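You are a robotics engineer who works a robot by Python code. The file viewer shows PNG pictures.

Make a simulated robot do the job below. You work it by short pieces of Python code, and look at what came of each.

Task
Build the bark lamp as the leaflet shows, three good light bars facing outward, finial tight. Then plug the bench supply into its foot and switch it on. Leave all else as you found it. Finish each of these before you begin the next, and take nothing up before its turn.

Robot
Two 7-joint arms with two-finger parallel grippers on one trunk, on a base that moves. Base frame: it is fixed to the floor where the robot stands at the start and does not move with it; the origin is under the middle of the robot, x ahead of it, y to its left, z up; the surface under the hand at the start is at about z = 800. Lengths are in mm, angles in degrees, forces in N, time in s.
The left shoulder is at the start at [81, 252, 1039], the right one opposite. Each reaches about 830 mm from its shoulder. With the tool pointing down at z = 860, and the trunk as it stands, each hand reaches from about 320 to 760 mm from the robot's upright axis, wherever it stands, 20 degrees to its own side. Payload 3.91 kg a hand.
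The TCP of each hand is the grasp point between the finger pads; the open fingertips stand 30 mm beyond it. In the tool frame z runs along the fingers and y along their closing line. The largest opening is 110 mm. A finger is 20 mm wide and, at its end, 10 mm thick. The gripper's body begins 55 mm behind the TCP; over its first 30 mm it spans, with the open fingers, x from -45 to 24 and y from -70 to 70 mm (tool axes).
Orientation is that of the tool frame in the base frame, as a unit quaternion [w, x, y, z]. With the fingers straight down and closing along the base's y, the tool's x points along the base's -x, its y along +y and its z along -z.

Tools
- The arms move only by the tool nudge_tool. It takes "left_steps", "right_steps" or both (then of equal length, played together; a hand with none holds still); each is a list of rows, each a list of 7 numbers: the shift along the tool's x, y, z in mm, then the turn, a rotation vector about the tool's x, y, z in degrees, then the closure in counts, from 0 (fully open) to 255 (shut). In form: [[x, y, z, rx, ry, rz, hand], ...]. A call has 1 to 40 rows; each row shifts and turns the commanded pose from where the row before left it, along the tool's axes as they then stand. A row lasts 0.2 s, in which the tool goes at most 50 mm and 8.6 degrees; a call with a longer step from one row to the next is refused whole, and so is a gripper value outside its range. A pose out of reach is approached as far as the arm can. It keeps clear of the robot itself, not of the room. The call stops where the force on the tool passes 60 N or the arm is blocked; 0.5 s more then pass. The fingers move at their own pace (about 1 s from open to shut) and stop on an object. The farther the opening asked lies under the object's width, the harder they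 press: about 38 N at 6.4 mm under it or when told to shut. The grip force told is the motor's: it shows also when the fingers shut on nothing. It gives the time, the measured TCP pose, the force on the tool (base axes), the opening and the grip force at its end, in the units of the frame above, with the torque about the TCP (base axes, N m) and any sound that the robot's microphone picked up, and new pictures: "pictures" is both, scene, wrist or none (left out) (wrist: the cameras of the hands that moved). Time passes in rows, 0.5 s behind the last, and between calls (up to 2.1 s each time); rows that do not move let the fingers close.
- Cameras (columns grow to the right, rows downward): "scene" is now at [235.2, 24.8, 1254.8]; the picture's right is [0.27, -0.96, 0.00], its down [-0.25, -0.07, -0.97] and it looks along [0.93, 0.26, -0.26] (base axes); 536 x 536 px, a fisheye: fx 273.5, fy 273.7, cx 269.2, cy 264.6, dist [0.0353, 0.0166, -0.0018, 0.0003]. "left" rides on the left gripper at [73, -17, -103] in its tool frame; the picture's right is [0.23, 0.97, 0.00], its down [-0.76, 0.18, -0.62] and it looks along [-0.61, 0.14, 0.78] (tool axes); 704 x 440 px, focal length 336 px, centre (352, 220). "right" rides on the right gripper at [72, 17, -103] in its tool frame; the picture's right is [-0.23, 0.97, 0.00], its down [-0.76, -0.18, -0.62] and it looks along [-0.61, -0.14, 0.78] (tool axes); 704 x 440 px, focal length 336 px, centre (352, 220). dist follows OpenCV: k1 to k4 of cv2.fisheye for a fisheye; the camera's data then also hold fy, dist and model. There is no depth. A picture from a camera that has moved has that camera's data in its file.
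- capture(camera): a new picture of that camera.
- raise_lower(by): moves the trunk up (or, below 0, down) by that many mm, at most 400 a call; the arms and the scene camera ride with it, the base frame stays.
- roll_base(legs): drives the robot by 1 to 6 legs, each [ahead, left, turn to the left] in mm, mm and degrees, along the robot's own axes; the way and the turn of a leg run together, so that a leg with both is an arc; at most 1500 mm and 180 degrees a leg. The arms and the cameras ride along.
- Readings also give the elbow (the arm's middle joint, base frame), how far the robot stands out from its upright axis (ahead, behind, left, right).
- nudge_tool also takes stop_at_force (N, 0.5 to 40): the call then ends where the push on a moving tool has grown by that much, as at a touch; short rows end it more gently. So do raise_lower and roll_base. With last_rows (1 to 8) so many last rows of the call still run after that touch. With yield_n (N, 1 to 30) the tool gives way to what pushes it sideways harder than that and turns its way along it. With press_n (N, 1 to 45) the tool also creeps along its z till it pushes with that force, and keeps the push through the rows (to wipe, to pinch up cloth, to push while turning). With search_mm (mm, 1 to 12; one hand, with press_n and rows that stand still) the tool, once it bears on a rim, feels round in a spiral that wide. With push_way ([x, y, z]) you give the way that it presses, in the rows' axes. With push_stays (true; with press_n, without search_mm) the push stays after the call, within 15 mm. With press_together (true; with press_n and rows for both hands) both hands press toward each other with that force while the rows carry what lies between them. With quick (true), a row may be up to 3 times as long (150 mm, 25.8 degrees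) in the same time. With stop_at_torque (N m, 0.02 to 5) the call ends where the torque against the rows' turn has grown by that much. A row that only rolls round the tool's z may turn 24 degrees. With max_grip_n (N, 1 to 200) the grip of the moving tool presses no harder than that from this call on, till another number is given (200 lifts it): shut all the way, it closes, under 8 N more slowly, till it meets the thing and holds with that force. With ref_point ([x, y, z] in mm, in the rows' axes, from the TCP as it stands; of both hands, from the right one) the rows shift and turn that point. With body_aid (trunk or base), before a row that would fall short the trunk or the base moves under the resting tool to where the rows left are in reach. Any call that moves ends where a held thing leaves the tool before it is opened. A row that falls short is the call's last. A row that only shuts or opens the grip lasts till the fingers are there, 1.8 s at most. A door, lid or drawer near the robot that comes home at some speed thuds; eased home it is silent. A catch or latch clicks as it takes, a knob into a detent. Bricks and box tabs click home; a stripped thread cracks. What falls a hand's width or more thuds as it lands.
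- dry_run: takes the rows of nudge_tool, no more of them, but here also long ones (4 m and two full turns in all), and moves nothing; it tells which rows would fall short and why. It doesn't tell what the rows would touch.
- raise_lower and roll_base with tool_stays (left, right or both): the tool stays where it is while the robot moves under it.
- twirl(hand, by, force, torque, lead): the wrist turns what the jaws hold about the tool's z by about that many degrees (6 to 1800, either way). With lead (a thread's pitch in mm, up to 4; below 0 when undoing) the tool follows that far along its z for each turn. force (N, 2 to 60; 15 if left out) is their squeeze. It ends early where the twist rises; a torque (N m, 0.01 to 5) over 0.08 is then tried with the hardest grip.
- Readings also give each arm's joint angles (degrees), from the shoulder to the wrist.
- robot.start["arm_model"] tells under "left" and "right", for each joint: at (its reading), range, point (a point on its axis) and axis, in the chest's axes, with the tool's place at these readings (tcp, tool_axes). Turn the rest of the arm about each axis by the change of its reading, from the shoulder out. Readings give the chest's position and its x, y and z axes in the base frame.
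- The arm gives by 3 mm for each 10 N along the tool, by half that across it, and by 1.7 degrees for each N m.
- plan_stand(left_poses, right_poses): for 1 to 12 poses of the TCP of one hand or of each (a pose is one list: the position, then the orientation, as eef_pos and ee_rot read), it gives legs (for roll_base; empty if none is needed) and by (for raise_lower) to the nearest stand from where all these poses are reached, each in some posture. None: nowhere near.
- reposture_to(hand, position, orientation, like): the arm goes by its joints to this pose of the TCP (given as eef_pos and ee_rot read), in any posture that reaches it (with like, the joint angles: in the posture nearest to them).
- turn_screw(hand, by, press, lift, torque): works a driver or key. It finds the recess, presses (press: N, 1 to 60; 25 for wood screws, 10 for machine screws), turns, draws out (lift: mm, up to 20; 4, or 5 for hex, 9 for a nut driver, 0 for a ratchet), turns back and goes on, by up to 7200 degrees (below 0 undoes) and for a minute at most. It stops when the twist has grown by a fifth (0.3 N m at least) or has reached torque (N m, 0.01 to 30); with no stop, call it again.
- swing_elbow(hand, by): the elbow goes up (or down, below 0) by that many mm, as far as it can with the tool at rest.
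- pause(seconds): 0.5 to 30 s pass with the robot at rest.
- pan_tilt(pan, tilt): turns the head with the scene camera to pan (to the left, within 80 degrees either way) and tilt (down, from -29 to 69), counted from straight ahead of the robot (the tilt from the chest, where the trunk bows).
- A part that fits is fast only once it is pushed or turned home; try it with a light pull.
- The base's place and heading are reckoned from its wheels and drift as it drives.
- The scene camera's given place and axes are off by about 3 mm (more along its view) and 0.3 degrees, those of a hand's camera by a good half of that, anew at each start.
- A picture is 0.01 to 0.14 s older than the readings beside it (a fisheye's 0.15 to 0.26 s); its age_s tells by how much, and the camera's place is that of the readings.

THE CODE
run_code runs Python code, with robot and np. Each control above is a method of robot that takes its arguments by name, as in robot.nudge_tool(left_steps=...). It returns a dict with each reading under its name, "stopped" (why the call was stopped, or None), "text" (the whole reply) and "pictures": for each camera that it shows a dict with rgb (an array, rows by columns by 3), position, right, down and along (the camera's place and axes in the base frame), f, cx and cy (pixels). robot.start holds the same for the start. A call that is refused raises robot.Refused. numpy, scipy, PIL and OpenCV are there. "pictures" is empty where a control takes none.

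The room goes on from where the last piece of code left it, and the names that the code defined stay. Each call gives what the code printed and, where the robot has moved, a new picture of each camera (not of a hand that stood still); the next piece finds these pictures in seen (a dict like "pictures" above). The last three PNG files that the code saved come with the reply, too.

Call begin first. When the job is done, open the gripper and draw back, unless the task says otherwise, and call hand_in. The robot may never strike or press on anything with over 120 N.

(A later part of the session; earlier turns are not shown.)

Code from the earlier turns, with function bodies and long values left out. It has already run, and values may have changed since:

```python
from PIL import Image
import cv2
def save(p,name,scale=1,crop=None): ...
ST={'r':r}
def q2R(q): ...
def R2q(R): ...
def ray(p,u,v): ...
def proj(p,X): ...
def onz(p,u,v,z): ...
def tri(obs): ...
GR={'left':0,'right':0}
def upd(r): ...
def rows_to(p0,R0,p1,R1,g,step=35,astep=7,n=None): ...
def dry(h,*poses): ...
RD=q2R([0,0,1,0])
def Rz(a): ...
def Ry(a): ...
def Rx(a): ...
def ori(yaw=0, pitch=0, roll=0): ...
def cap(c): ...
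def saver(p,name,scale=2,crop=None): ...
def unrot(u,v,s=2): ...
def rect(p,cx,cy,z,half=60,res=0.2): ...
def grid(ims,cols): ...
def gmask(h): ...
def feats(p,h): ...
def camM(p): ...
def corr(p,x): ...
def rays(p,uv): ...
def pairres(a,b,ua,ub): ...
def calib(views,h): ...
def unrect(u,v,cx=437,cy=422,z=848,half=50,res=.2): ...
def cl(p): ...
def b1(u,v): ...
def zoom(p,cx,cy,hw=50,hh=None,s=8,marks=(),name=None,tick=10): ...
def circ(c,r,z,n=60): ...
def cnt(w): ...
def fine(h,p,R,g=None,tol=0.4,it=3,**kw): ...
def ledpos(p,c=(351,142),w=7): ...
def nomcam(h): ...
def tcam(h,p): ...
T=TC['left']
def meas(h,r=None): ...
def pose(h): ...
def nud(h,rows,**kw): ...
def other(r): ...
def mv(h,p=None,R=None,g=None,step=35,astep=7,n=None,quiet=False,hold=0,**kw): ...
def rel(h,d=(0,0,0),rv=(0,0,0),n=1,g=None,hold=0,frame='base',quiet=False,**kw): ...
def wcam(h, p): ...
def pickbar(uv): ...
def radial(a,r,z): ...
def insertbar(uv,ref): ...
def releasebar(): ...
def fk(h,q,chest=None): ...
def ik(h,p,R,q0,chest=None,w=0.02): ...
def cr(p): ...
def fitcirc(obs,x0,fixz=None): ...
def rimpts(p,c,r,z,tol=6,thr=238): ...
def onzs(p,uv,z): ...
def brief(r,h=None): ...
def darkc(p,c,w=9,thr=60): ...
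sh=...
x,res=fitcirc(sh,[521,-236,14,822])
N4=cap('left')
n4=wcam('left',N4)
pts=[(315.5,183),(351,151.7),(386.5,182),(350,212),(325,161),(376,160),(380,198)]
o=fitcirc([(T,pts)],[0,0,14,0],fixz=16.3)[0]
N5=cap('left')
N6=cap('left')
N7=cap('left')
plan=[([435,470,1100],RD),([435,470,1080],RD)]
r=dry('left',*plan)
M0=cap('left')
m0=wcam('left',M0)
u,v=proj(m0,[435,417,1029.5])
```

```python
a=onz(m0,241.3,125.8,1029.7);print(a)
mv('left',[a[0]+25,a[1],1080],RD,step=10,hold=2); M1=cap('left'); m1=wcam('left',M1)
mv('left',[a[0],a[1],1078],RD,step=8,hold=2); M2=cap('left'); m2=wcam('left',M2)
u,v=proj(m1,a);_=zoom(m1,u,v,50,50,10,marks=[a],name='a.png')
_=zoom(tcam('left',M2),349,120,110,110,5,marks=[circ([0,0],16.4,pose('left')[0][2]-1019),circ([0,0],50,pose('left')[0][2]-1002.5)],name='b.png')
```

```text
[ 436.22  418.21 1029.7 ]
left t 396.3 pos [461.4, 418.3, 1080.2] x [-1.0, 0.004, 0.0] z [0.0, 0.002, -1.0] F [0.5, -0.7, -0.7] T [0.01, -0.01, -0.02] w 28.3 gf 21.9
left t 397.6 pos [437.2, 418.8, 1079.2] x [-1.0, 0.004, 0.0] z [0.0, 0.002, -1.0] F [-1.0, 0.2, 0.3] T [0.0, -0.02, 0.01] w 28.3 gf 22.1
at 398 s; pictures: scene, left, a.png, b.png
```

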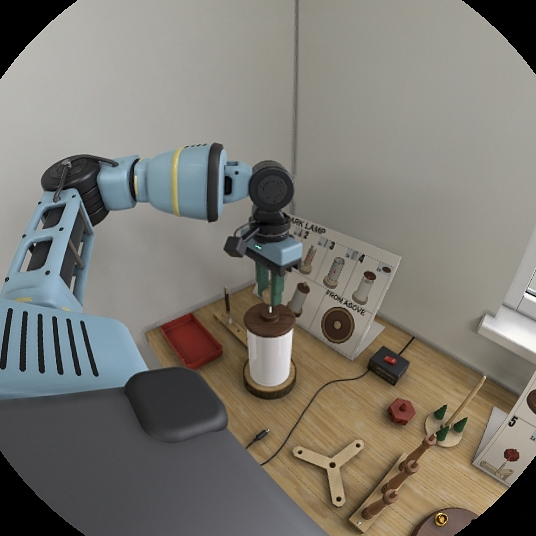

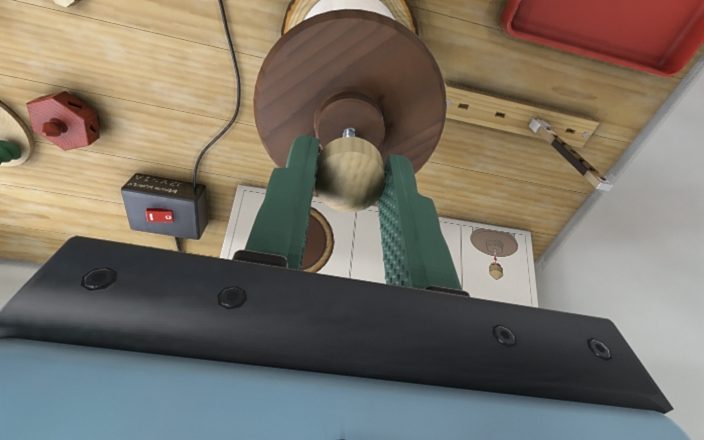

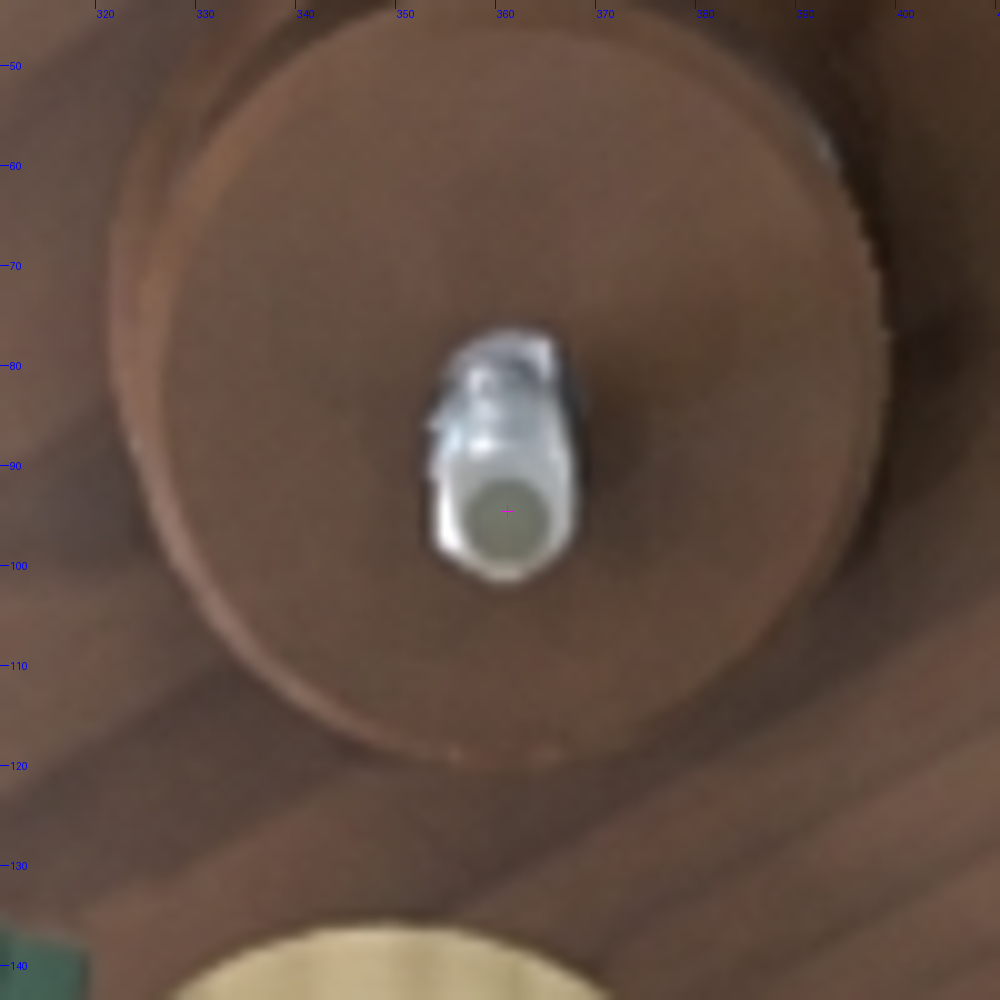

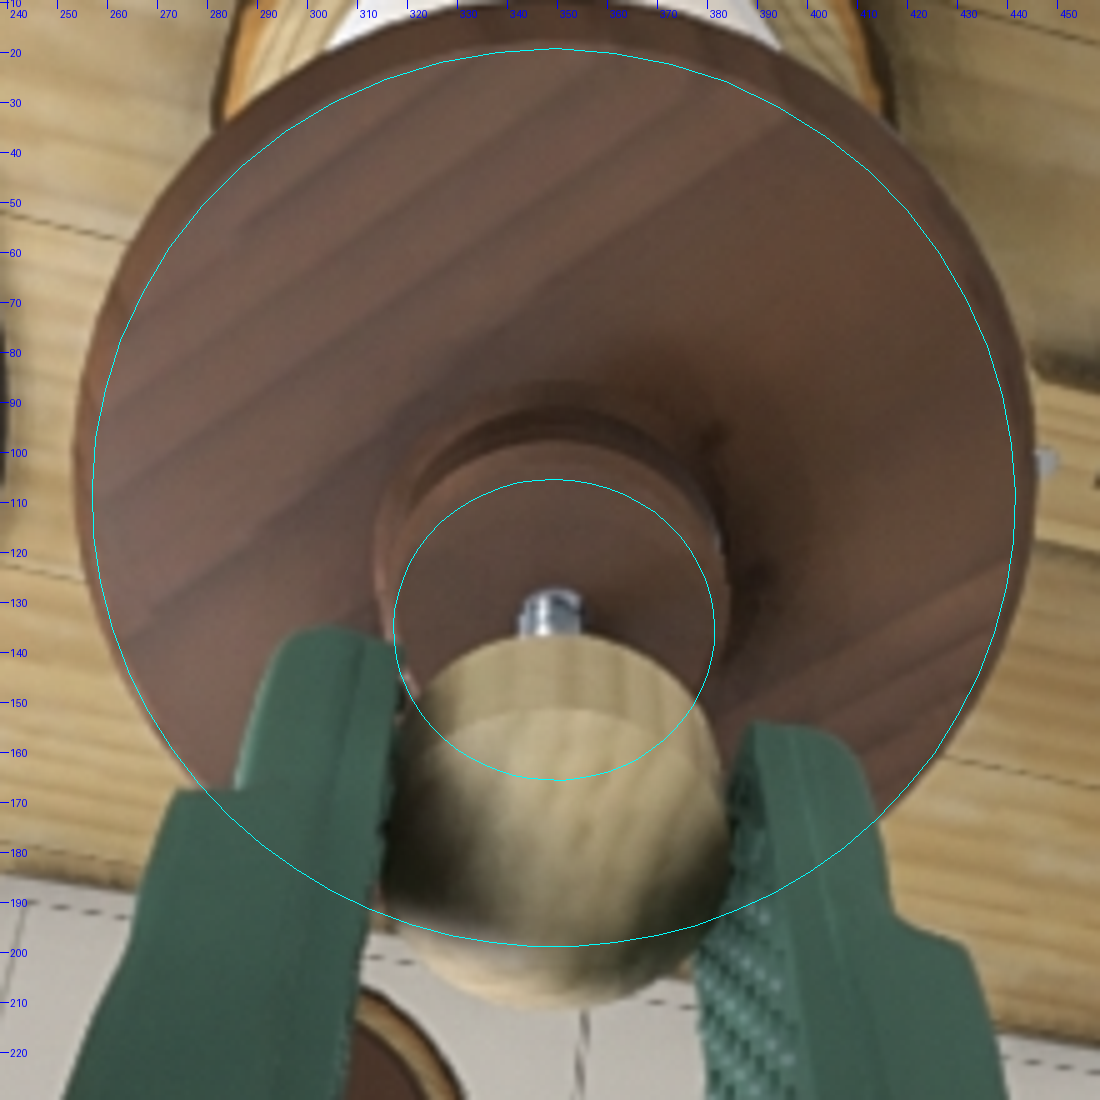

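```python
z=pose('left')[0][2];print(pose('left')[0])
print('rod m1',onz(m1,361,95.6,1029.7),tri([(m0,241.3,125.8),(m1,361,95.6)]))
print('hubtop m0,m1',fitcirc([(m0,[(215,103),(242,79),(281.7,116),(254,143.3),(268,88),(222,87)]),(m1,[(326.5,82),(361,46),(397.5,82),(360,118.7)])],[436,418,16,1019]))
for zz in (1018,1019,1020): print(zz,onz(T,349,127.5,z-zz)-[3.2,0,0],onz(T,349,102,z-zz)-[16.4,0,0])
_=zoom(tcam('left',M2),349,115,45,35,12,name='a.png')
```

```text
[ 436.51  418.39 1078.36]
rod m1 [ 436.66  418.23 1029.7 ] (array([ 436.61,  418.18, 1029.28]), [array([0.1, 0.4]), array([-0.1, -0.4])])
hubtop m0,m1 (array([ 435.5 ,  418.69,   16.64, 1016.1 ]), array([-0.02,  0.04, -0.41, -0.51,  0.31,  0.06,  0.1 , -0.37,  0.3 ,  0.5 ]))
1018 [ 1.45 -1.2  60.36] [ 0.82 -3.95 60.36]
1019 [ 1.87 -1.29 59.36] [ 1.17 -4.02 59.36]
1020 [ 2.29 -1.38 58.36] [ 1.51 -4.09 58.36]
at 398 s; pictures: a.png
```

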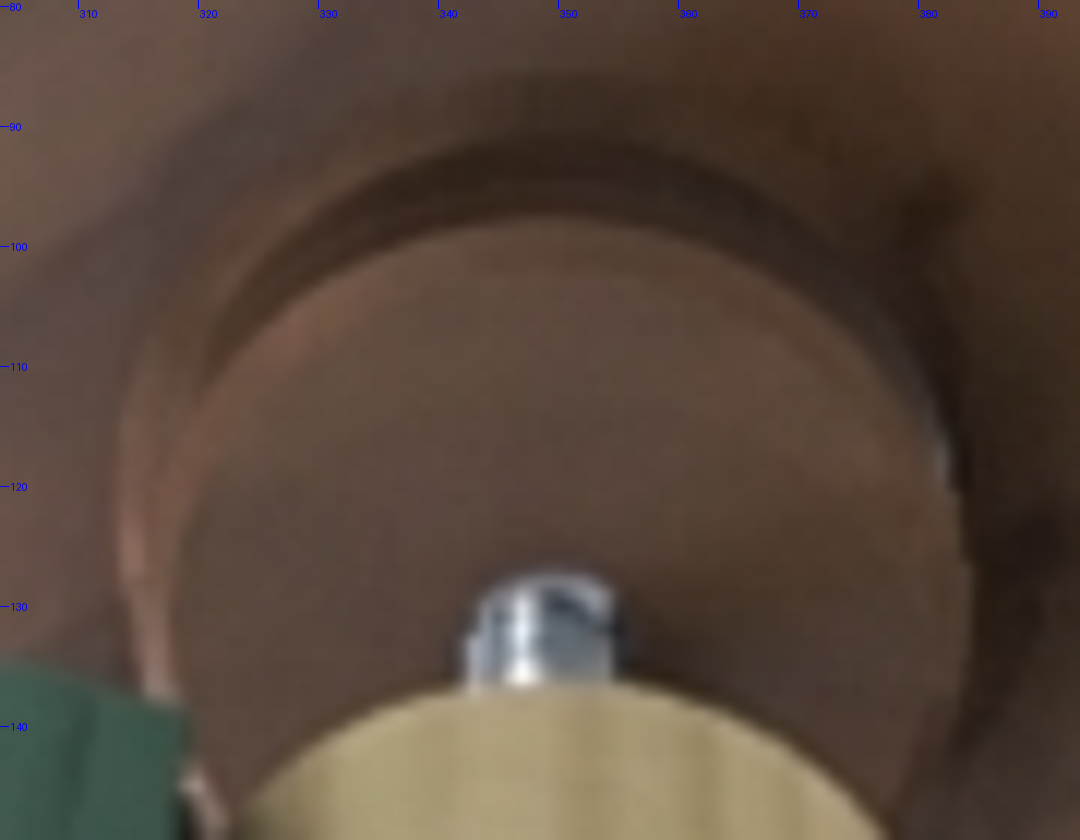

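```python
r=rel('left',(0.4,-0.2,0),frame='tool',hold=1,quiet=True)
r=rel('left',(0,0,-24),n=24,stop_at_force=3)
for i in range(2): r=rel('left',(0,0,-1.0),n=2,hold=2,stop_at_force=5)
M3=cap('left')
_=zoom(tcam('left',M3),349,150,80,70,7,marks=[circ([0,0],14.4,16.3),circ([0,0],14.4,29)],name='a.png')
```

```text
left t 402.2 pos [436.6, 419.0, 1062.1] x [-1.0, 0.004, 0.0] z [0.0, 0.0, -1.0] F [0.7, -0.1, -0.4] T [-0.02, 0.01, 0.0] w 28.3 gf 22.5
  STOPPED stopped in row 18 (left hand): the force on the tool changed by as much as was asked; the commanded pose now lies on the row's line, as far along as the tool got
left t 403.1 pos [436.5, 419.2, 1061.7] x [-1.0, 0.004, -0.002] z [0.002, -0.0, -1.0] F [1.4, -1.1, 0.8] T [-0.03, -0.03, -0.02] w 28.3 gf 22.3
left t 404.1 pos [437.1, 419.6, 1062.0] x [-1.0, 0.004, -0.002] z [0.002, 0.002, -1.0] F [1.9, -0.7, -0.2] T [-0.03, -0.1, -0.02] w 28.3 gf 22.0
at 404 s; pictures: scene, left, a.png
```

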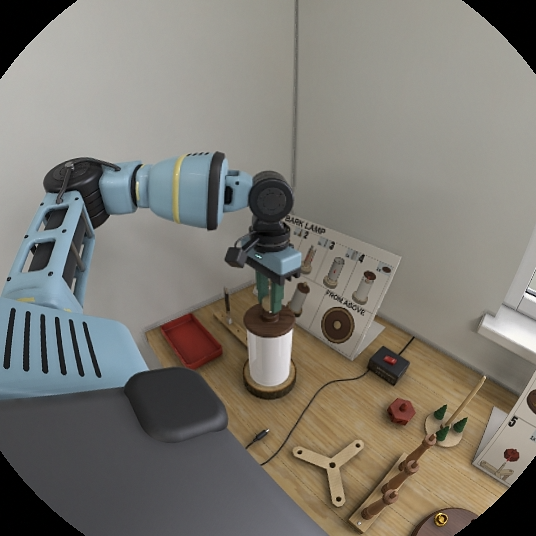

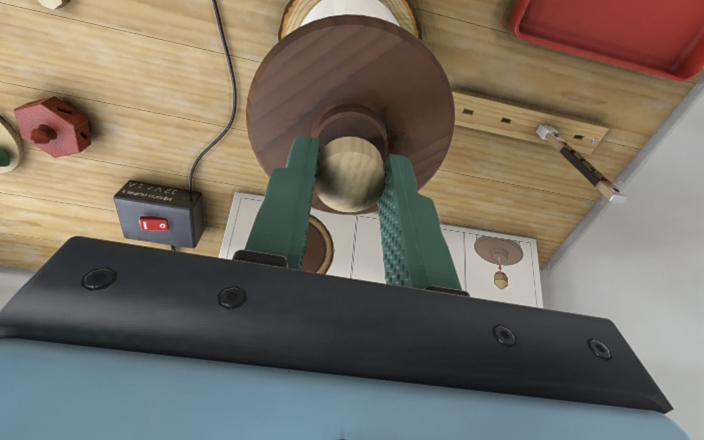

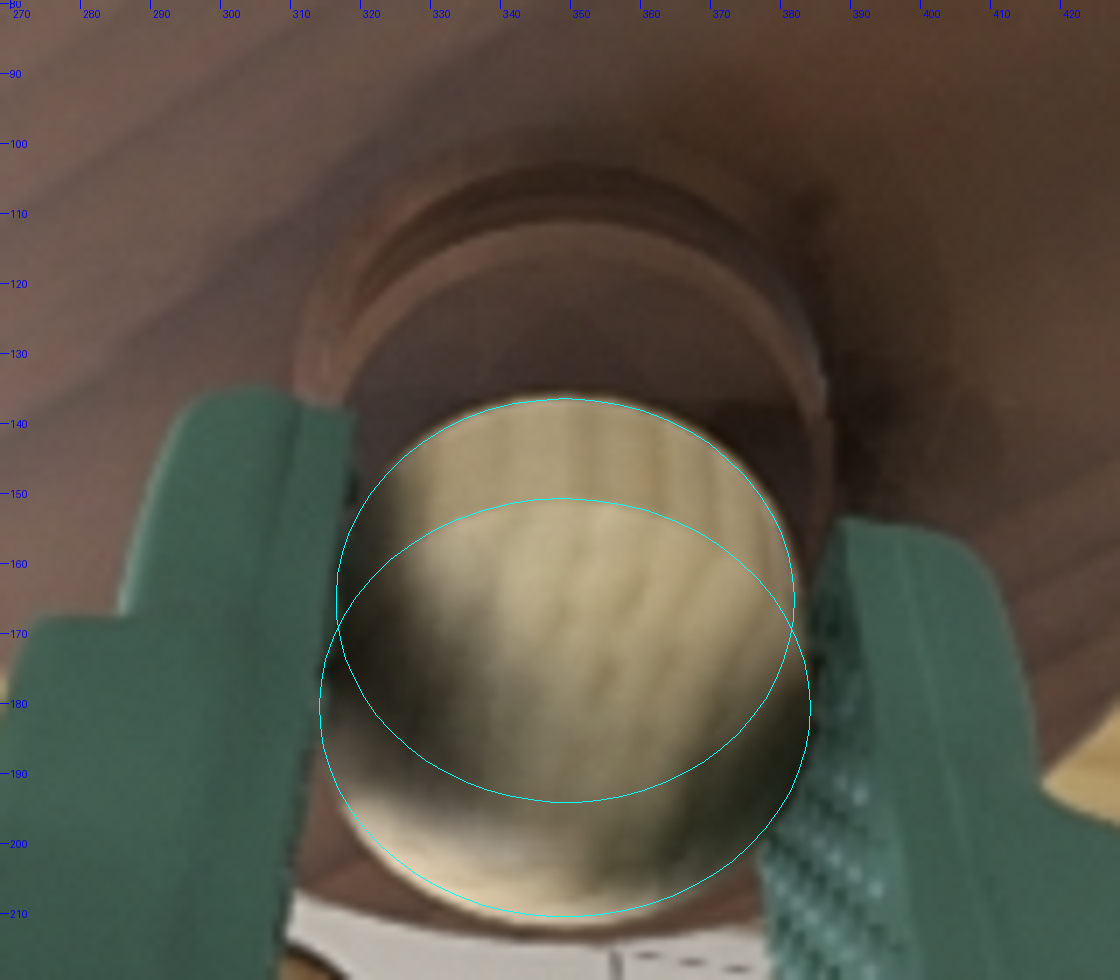

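```python
print([l for l in ST['r']['text'].split('\n') if 'allow' in l])
r=nud('left',[[0,0,0,0,0,0,255]]*4,press_n=4); brief(r,'left')
r=nud('left',[[0,0,0,0,0,12,255]]*15,press_n=4,stop_at_torque=0.15); brief(r,'left')
print(r['left_joint angles'])
M4=cap('left')
_=zoom(tcam('left',M4),349,150,80,70,7,marks=[circ([0,0],14.4,16.3),circ([0,0],14.4,29)],name='a.png')
```

```text
["left joints allow a turn about the tool's z of: [210.0, -150.0]"]
left t 405.4 pos [436.1, 418.2, 1057.5] x [-1.0, 0.004, -0.002] z [0.002, -0.0, -1.0] F [1.2, -2.2, 0.1] T [-0.1, -0.06, 0.01] w 28.3 gf 22.4
left t 408.8 pos [436.6, 417.8, 1054.9] x [1.0, 0.0, 0.006] z [0.006, 0.0, -1.0] F [2.1, -1.0, 4.4] T [-0.08, -0.04, 0.01] w 28.3 gf 22.1
[-18.9, 112.4, 45.8, 111.9, 105.4, -84.8, -143.4]
at 409 s; pictures: scene, left, a.png
```

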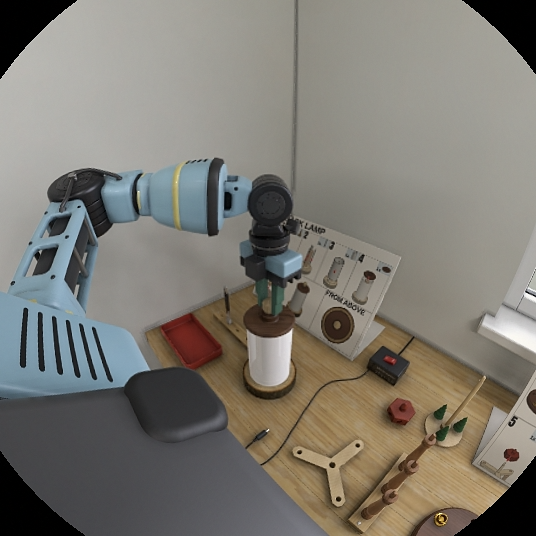

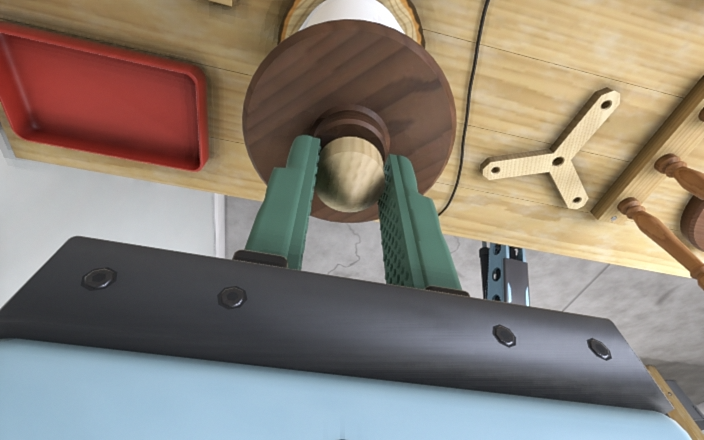

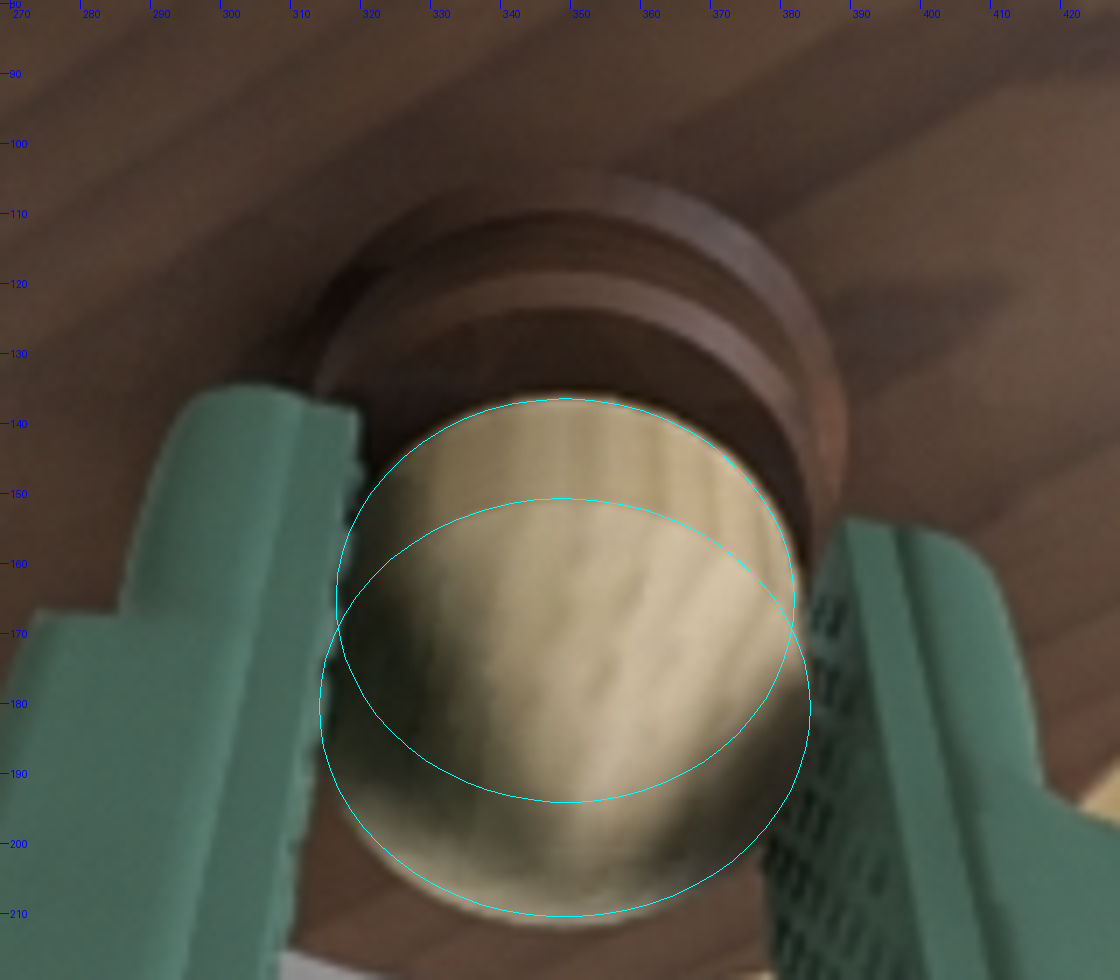

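```python
r=other(robot.twirl(hand='left',by=1080,force=15,lead=1.0)); brief(r,'left'); print(r['left_joint angles'])
M5=cap('left')
_=zoom(tcam('left',M5),349,150,80,70,7,marks=[circ([0,0],14.4,16.3),circ([0,0],14.4,29)],name='a.png')
```

```text
left t 474.3 pos [436.5, 418.7, 1052.0] x [1.0, -0.01, 0.004] z [0.004, -0.01, -1.0] F [0.0, 0.1, 0.0] T [-0.01, 0.02, 0.01] w 44.3 gf 0.0
  | fingers rolled: 1080.0 / strokes: 7
[-12.4, 115.4, 36.1, 111.7, 108.5, -79.9, -145.6]
at 474 s; pictures: scene, left, a.png
```

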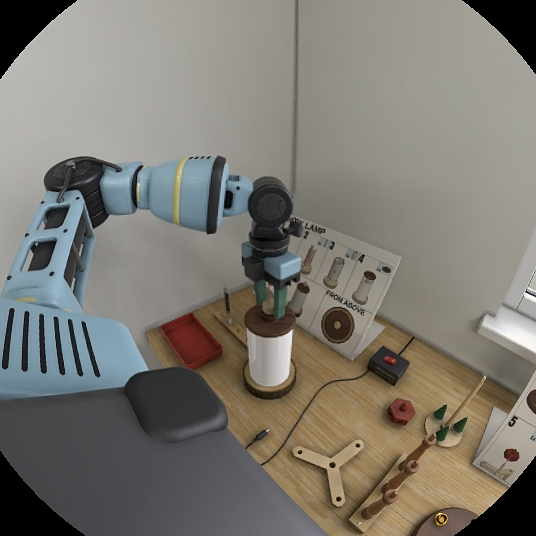

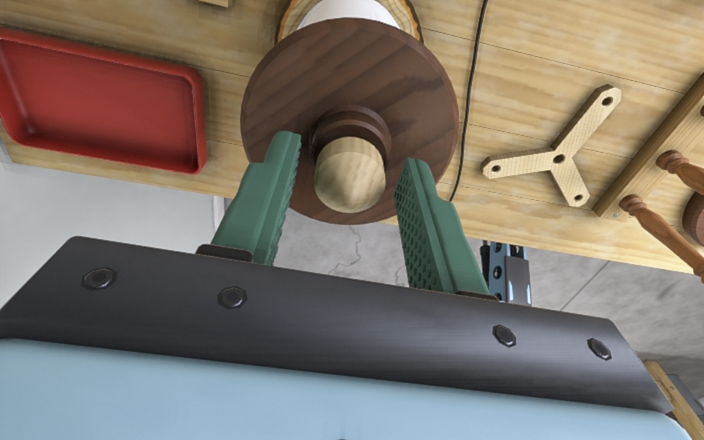

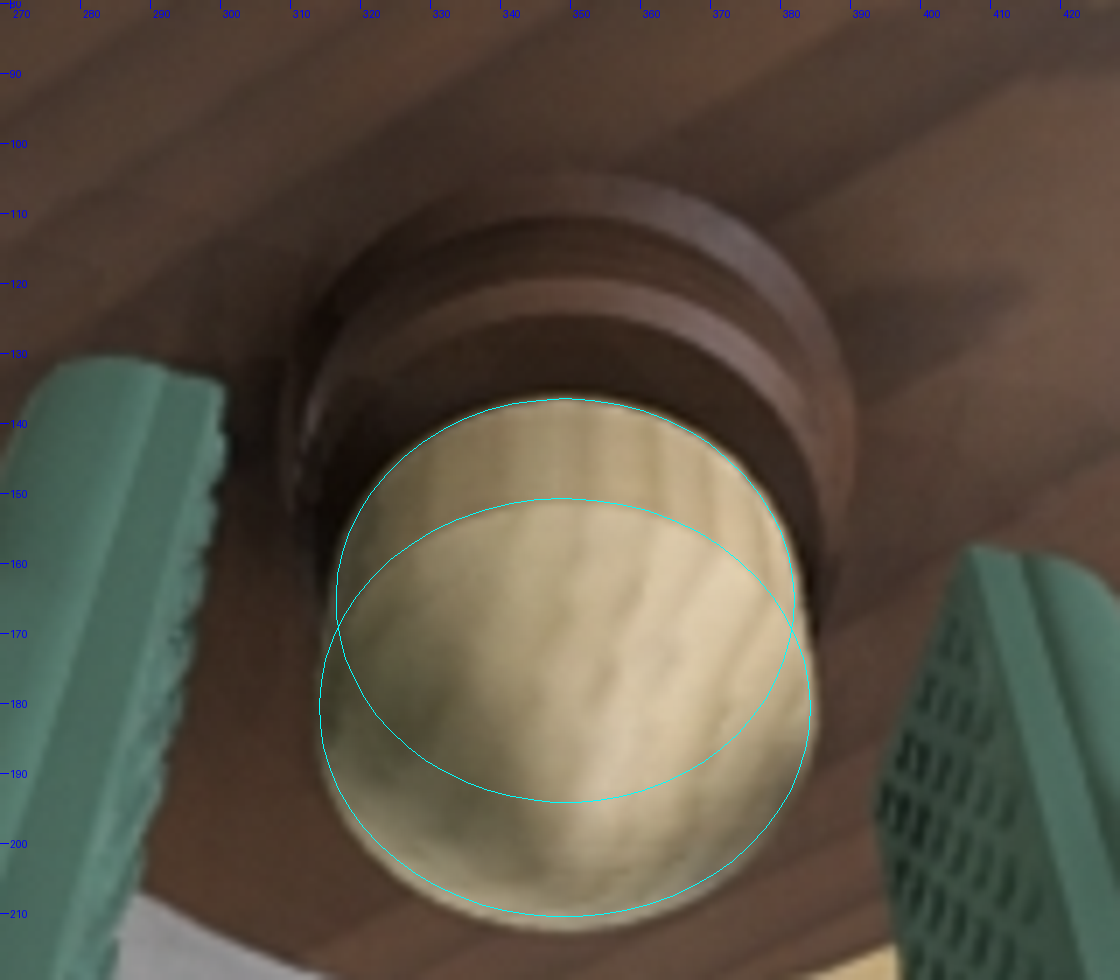

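```python
r=other(robot.twirl(hand='left',by=630,force=15,lead=1.0)); brief(r,'left'); print(r['left_joint angles'])
M6=cap('left')
_=zoom(tcam('left',M6),349,150,80,70,7,marks=[circ([0,0],14.4,16.3),circ([0,0],14.4,29)],name='a.png')
```

```text
left t 548.6 pos [438.3, 420.3, 1051.7] x [-0.428, 0.904, 0.001] z [0.001, 0.002, -1.0] F [1.0, 0.1, 0.0] T [0.0, -0.01, -0.01] w 44.4 gf 0.1
  | fingers rolled: 606.0 / strokes: 10
[-7.0, 119.9, 27.6, 111.6, 111.9, -75.3, -31.5]
at 549 s; pictures: scene, left, a.png
```

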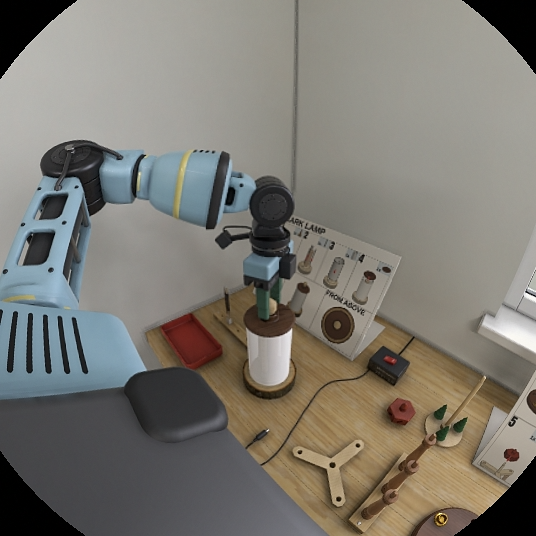

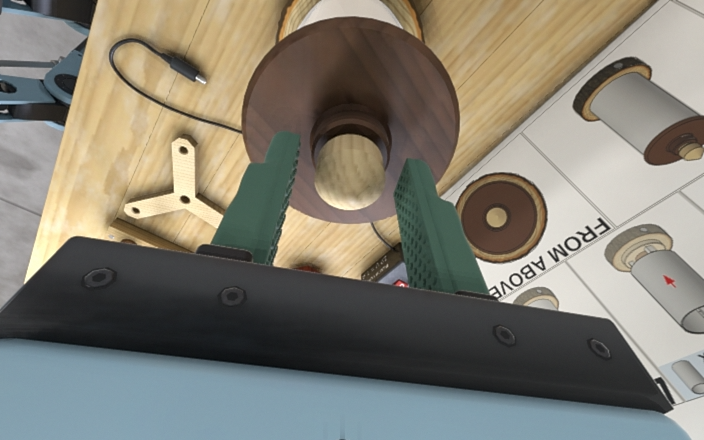

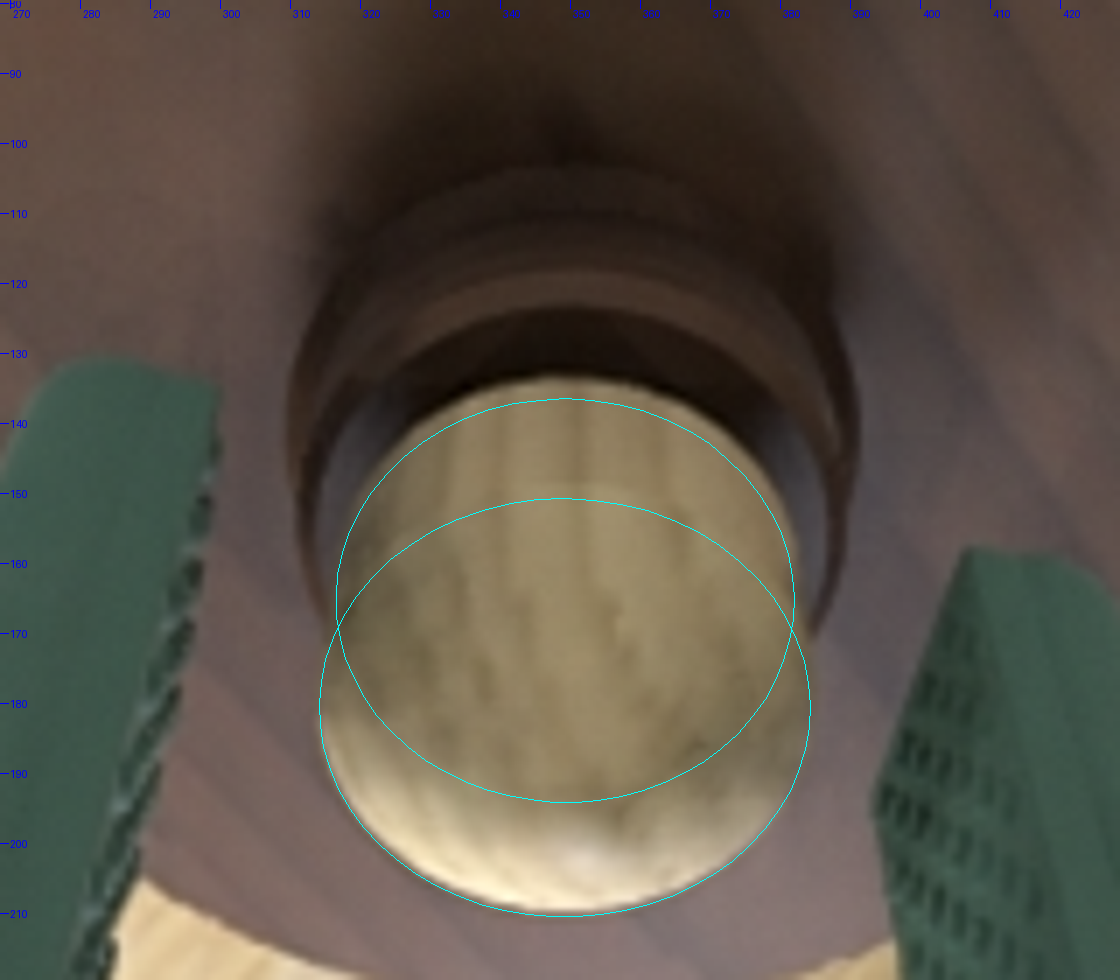

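```python
print(r['text'])
Q0=cap('scene')
GR['left']=255
r=rel('left',g=255,max_grip_n=200,hold=3)
for i in range(6):
    r=nud('left',[[0,0,0,0,0,1.5,255]]*2+[[0,0,0,0,0,0,255]]*3); brief(r,'left')
    if abs(r['left_torque'][2])>0.25: break
Q1=cap('scene'); M7=cap('left')
u,v=proj(Q0,[436,418,830])
Image.fromarray(grid([zoom(Q,u,v-20,40,60,8) for Q in (Q0,Q1)],2)).save('a.png')
Image.fromarray(grid([zoom(tcam('left',G),349,115,120,115,3) for G in (M6,M7)],2)).save('b.png')
```

```text
t: 548.6
left_eef_pos: [438.3, 420.3, 1051.7]
left_ee_rot: [0.0, 0.535, 0.845, 0.001]
left_wrist_force: [1.0, 0.1, 0.0]
left_mean force: [-0.1, 0.06, -0.67]
left_torque: [0.0, -0.01, -0.01]
left_width: 44.4
left_gripper_force: 0.1
left_joint angles: [-7.0, 119.9, 27.6, 111.6, 111.9, -75.3, -31.5]
left_elbow: [171.0, 561.6, 1312.2]
right_eef_pos: [367.2, -402.1, 1200.7]
right_ee_rot: [0.0, 0.383, 0.924, 0.0]
right_wrist_force: [-0.6, -0.5, -0.8]
right_mean force: [0.03, 0.11, -0.05]
right_torque: [0.02, 0.0, 0.01]
right_width: 110.0
right_gripper_force: 0.1
right_joint angles: [20.8, 113.0, 26.4, 110.1, -59.8, 102.2, -105.4]
right_elbow: [94.1, -528.7, 1310.4]
trunk travel left (down, up): [-430.0, 84.0]
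robot x, y, heading: [6.1, 26.1, 0.1]
stands out: [495.0, 280.0, 614.0, 631.0]
chest position: [43.0, 26.1, 1177.6]
chest axes: [[0.9175, 0.0038, -0.3978], [-0.0041, 1.0, 0.0], [0.3978, 0.0016, 0.9175]]
head pan, tilt: [50.0, 29.9]
stops so far: 1
fingers rolled: 606.0
strokes: 10
left t 549.8 pos [438.3, 420.3, 1051.7] x [-0.428, 0.904, 0.001] z [0.001, 0.002, -1.0] F [0.2, -0.8, -0.2] T [-0.03, -0.01, 0.05] w 27.4 gf 37.6
left t 550.9 pos [438.2, 420.4, 1051.8] x [-0.392, 0.92, 0.0] z [0.0, 0.0, -1.0] F [-0.9, -0.2, 0.4] T [0.03, 0.0, 0.18] w 27.4 gf 37.9
left t 552.0 pos [437.8, 419.3, 1052.6] x [-0.336, 0.942, 0.001] z [0.001, 0.002, -1.0] F [1.5, -0.1, 0.2] T [-0.02, 0.0, 0.1] w 27.4 gf 38.3
left t 553.1 pos [437.4, 419.0, 1052.6] x [-0.294, 0.956, 0.0] z [0.0, 0.0, -1.0] F [0.3, -0.1, 2.0] T [-0.03, 0.03, 0.23] w 27.4 gf 38.3
left t 554.3 pos [437.4, 419.1, 1052.6] x [-0.241, 0.97, 0.0] z [0.0, 0.0, -1.0] F [-0.3, -0.2, 1.0] T [0.03, 0.01, 0.27] w 27.4 gf 38.5
at 554 s; pictures: scene, left, a.png, b.png
```

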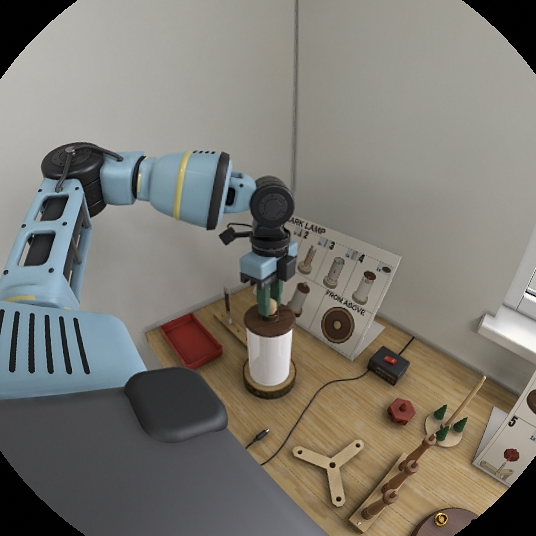

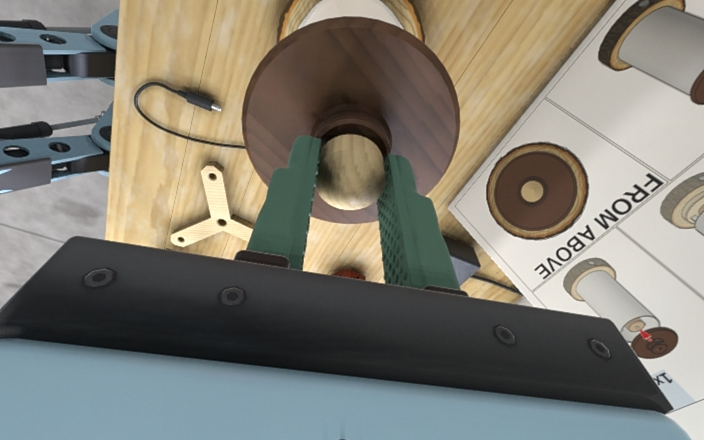

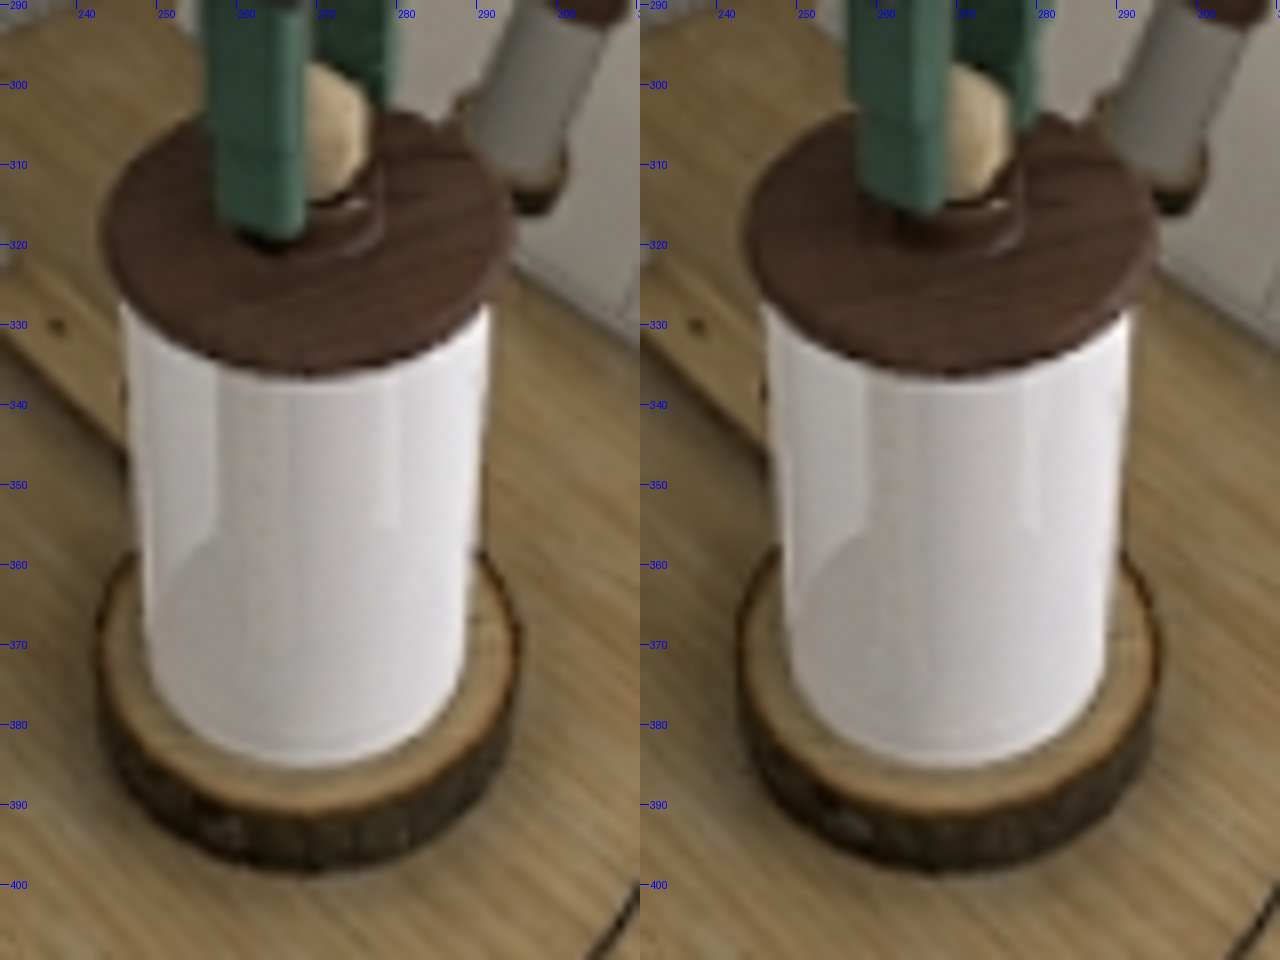

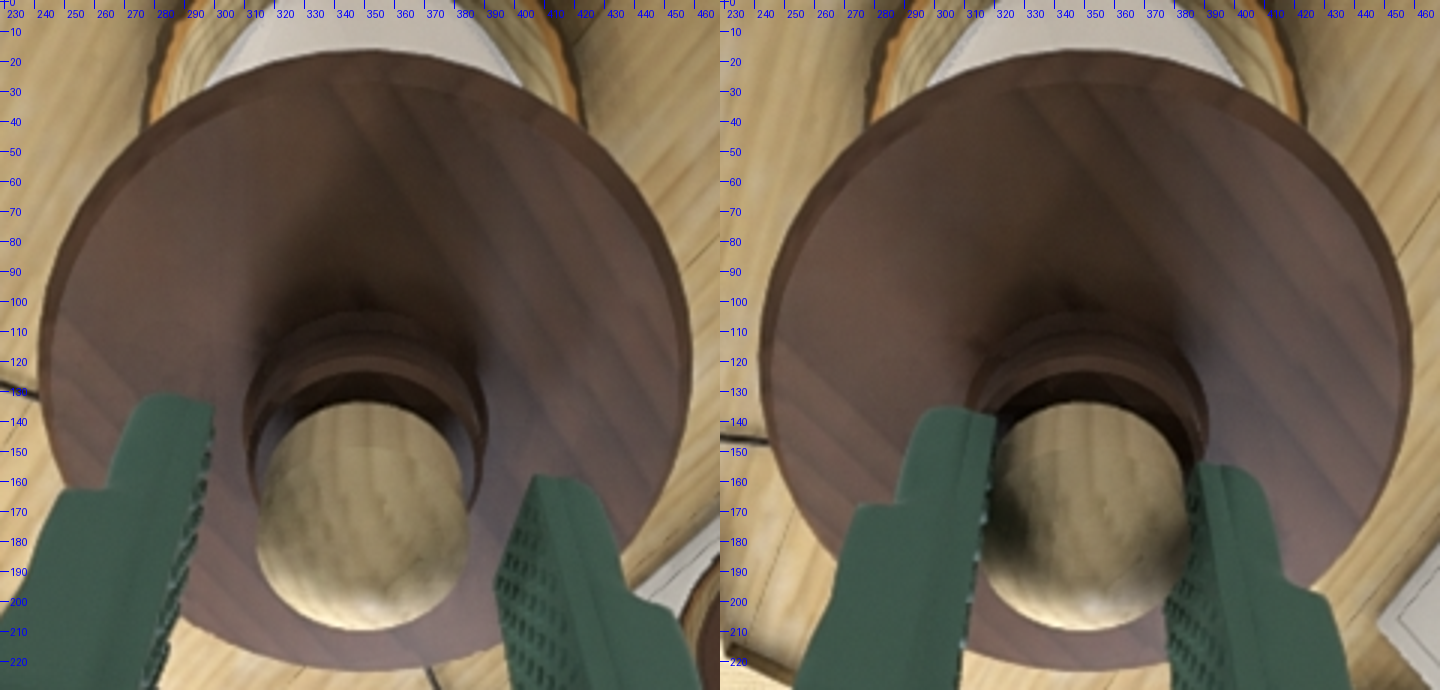

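```python
from scipy.ndimage import gaussian_filter
def polar(G,z,r0,r1,a0=-75,a1=75,da=0.25):
    a=np.radians(np.arange(a0,a1,da))[None,:]; rr=np.arange(r0,r1,0.4)[:,None]
    uv=proj(T,np.stack([rr*np.cos(a),rr*np.sin(a),np.full((len(rr),a.shape[1]),z)],-1)).astype(np.float32)
    g=np.log(cv2.remap(G['rgb'].astype(np.float32).mean(2),uv[...,0],uv[...,1],cv2.INTER_LINEAR)+5)
    return gaussian_filter(g,(1,2))-gaussian_filter(g,(1,20))
def relrot(A,B,z,r0,r1,mx=25):
    a=polar(A,z,r0,r1,-50,50); b=polar(B,z,r0,r1,-50-mx,50+mx)
    c=cv2.matchTemplate(b.astype(np.float32),a.astype(np.float32),cv2.TM_CCOEFF_NORMED)[0]
    i=c.argmax(); return round(i*0.25-mx,2),round(float(c[i]),2)
print('lid',relrot(M6,M7,50,27,47),'finial',relrot(M6,M7,24,14.3,14.8))
r=nud('left',[[0,0,0,0,0,0,255]]*8,press_n=20); brief(r,'left')
for i in range(5):
    r=nud('left',[[0,0,0,0,0,1.5,255]]*2+[[0,0,0,0,0,0,255]]*3,press_n=20); brief(r,'left')
    G=cap('left'); print('   lid rel',relrot(M7,G,50,27,47),'finial rel',relrot(M7,G,24,14.3,14.8))
    if abs(r['left_torque'][2])>0.4: break
M8=G
Image.fromarray(grid([zoom(tcam('left',G),349,115,120,115,3) for G in (M7,M8)],2)).save('b.png')
```

```text
lid (np.float64(-4.25), 0.61) finial (np.float64(0.25), 0.81)
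left t 556.2 pos [437.3, 418.2, 1051.7] x [-0.24, 0.971, 0.001] z [0.004, 0.002, -1.0] F [-2.6, 3.4, 20.3] T [0.04, 0.12, 0.15] w 27.5 gf 37.6
left t 557.4 pos [437.5, 418.7, 1049.1] x [-0.19, 0.982, -0.001] z [0.008, 0.001, -1.0] F [-2.8, 2.2, 17.2] T [0.02, 0.09, 0.17] w 27.5 gf 37.6
   lid rel (np.float64(-3.5), 0.76) finial rel (np.float64(-1.5), 0.62)
left t 558.8 pos [437.9, 417.6, 1046.8] x [-0.14, 0.99, -0.002] z [0.007, -0.001, -1.0] F [0.5, 2.8, 20.3] T [-0.07, 0.4, 0.32] w 27.5 gf 37.3
   lid rel (np.float64(-6.5), 0.75) finial rel (np.float64(-3.25), 0.56)
left t 560.0 pos [437.8, 417.5, 1046.8] x [-0.089, 0.996, -0.002] z [0.007, -0.001, -1.0] F [0.4, 0.7, 20.4] T [-0.03, 0.3, 0.23] w 27.5 gf 38.5
   lid rel (np.float64(-9.25), 0.77) finial rel (np.float64(-3.5), 0.52)
left t 561.3 pos [437.7, 417.4, 1046.8] x [-0.028, 1.0, -0.002] z [0.007, -0.001, -1.0] F [-0.7, -0.1, 20.7] T [0.01, 0.29, 0.24] w 27.8 gf 37.7
   lid rel (np.float64(-12.5), 0.77) finial rel (np.float64(-22.25), 0.55)
left t 562.6 pos [437.7, 417.2, 1046.8] x [0.017, 1.0, 0.0] z [0.006, -0.0, -1.0] F [-0.1, 0.0, 20.7] T [-0.04, 0.33, 0.23] w 27.8 gf 38.0
   lid rel (np.float64(-15.0), 0.75) finial rel (np.float64(-23.25), 0.61)
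at 563 s; pictures: scene, left, b.png
```

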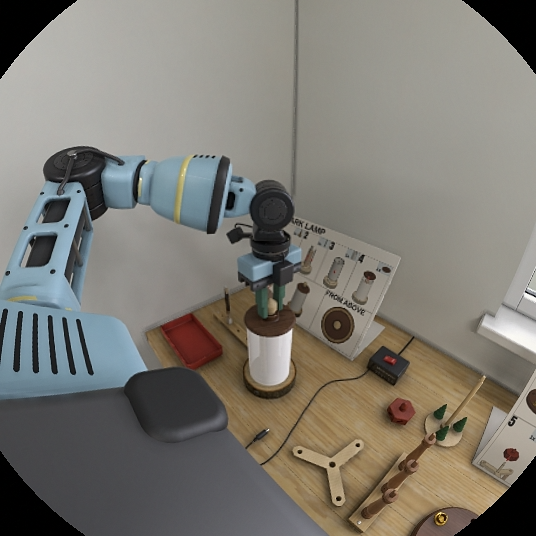

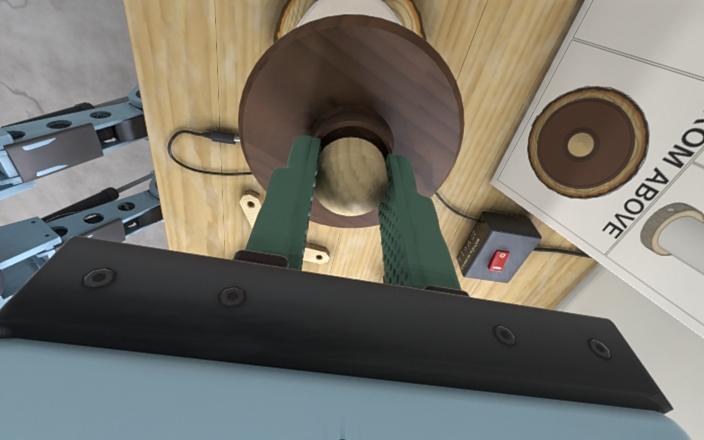

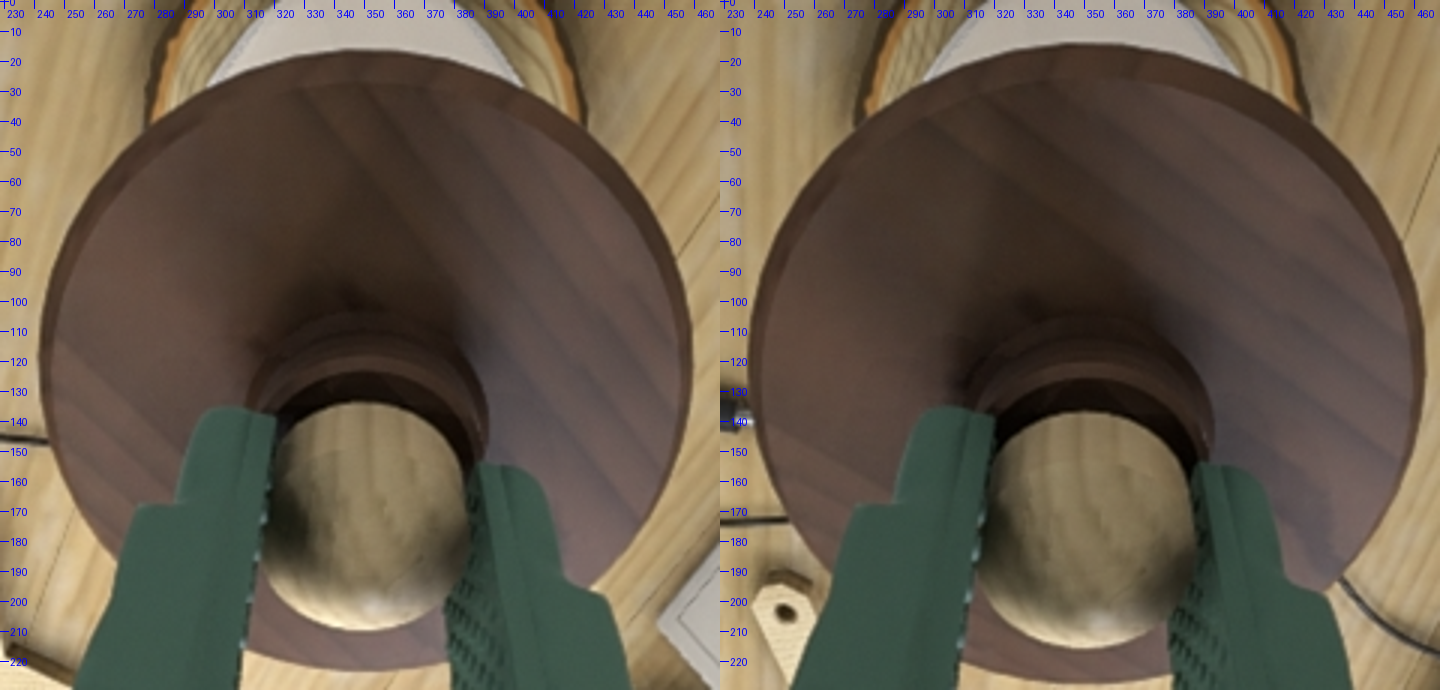

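```python
r=nud('left',[[0,0,-1.5,0,0,0,255]]*4+[[0,0,0,0,0,0,255]]*2); brief(r,'left')
r=rel('left',g=cnt(44),hold=2)
M9=cap('left')
def cyl(G,z0,z1,c=(0,0),r=14.4,a0=-70,a1=70):
    a=np.radians(np.arange(a0,a1,0.125))[None,:]; zz=np.arange(z0,z1,0.08)[:,None]
    uv=proj(T,np.stack([c[0]+r*np.cos(a)+0*zz,c[1]+r*np.sin(a)+0*zz,zz+0*a],-1)).astype(np.float32)
    g=np.log(cv2.remap(G['rgb'].astype(np.float32).mean(2),uv[...,0],uv[...,1],cv2.INTER_CUBIC)+5)
    g=gaussian_filter(g,(12,2))-gaussian_filter(g,(12,50))
    return np.repeat(np.clip(128+g*2000,0,255).astype(np.uint8)[...,None],3,2)
Image.fromarray(grid([cyl(M6,20,30),cyl(M7,20,30),cyl(M8,17,27),cyl(M9,19,29)],1)).save('a.png')
print(relrot(M8,M9,49,27,47))
Image.fromarray(grid([zoom(tcam('left',G),349,165,50,55,7) for G in (M6,M9)],2)).save('b.png')
```

```text
left t 563.9 pos [437.7, 417.3, 1046.8] x [0.02, 1.0, 0.0] z [0.006, -0.0, -1.0] F [-0.7, -2.4, 6.5] T [-0.05, 0.1, 0.16] w 27.8 gf 38.4
left t 565.8 pos [437.6, 417.4, 1047.1] x [0.023, 1.0, -0.001] z [0.004, -0.001, -1.0] F [-0.6, 0.2, 0.0] T [-0.01, 0.01, -0.02] w 43.8 gf 0.1
(np.float64(-0.25), 0.67)
at 566 s; pictures: scene, left, a.png, b.png
```

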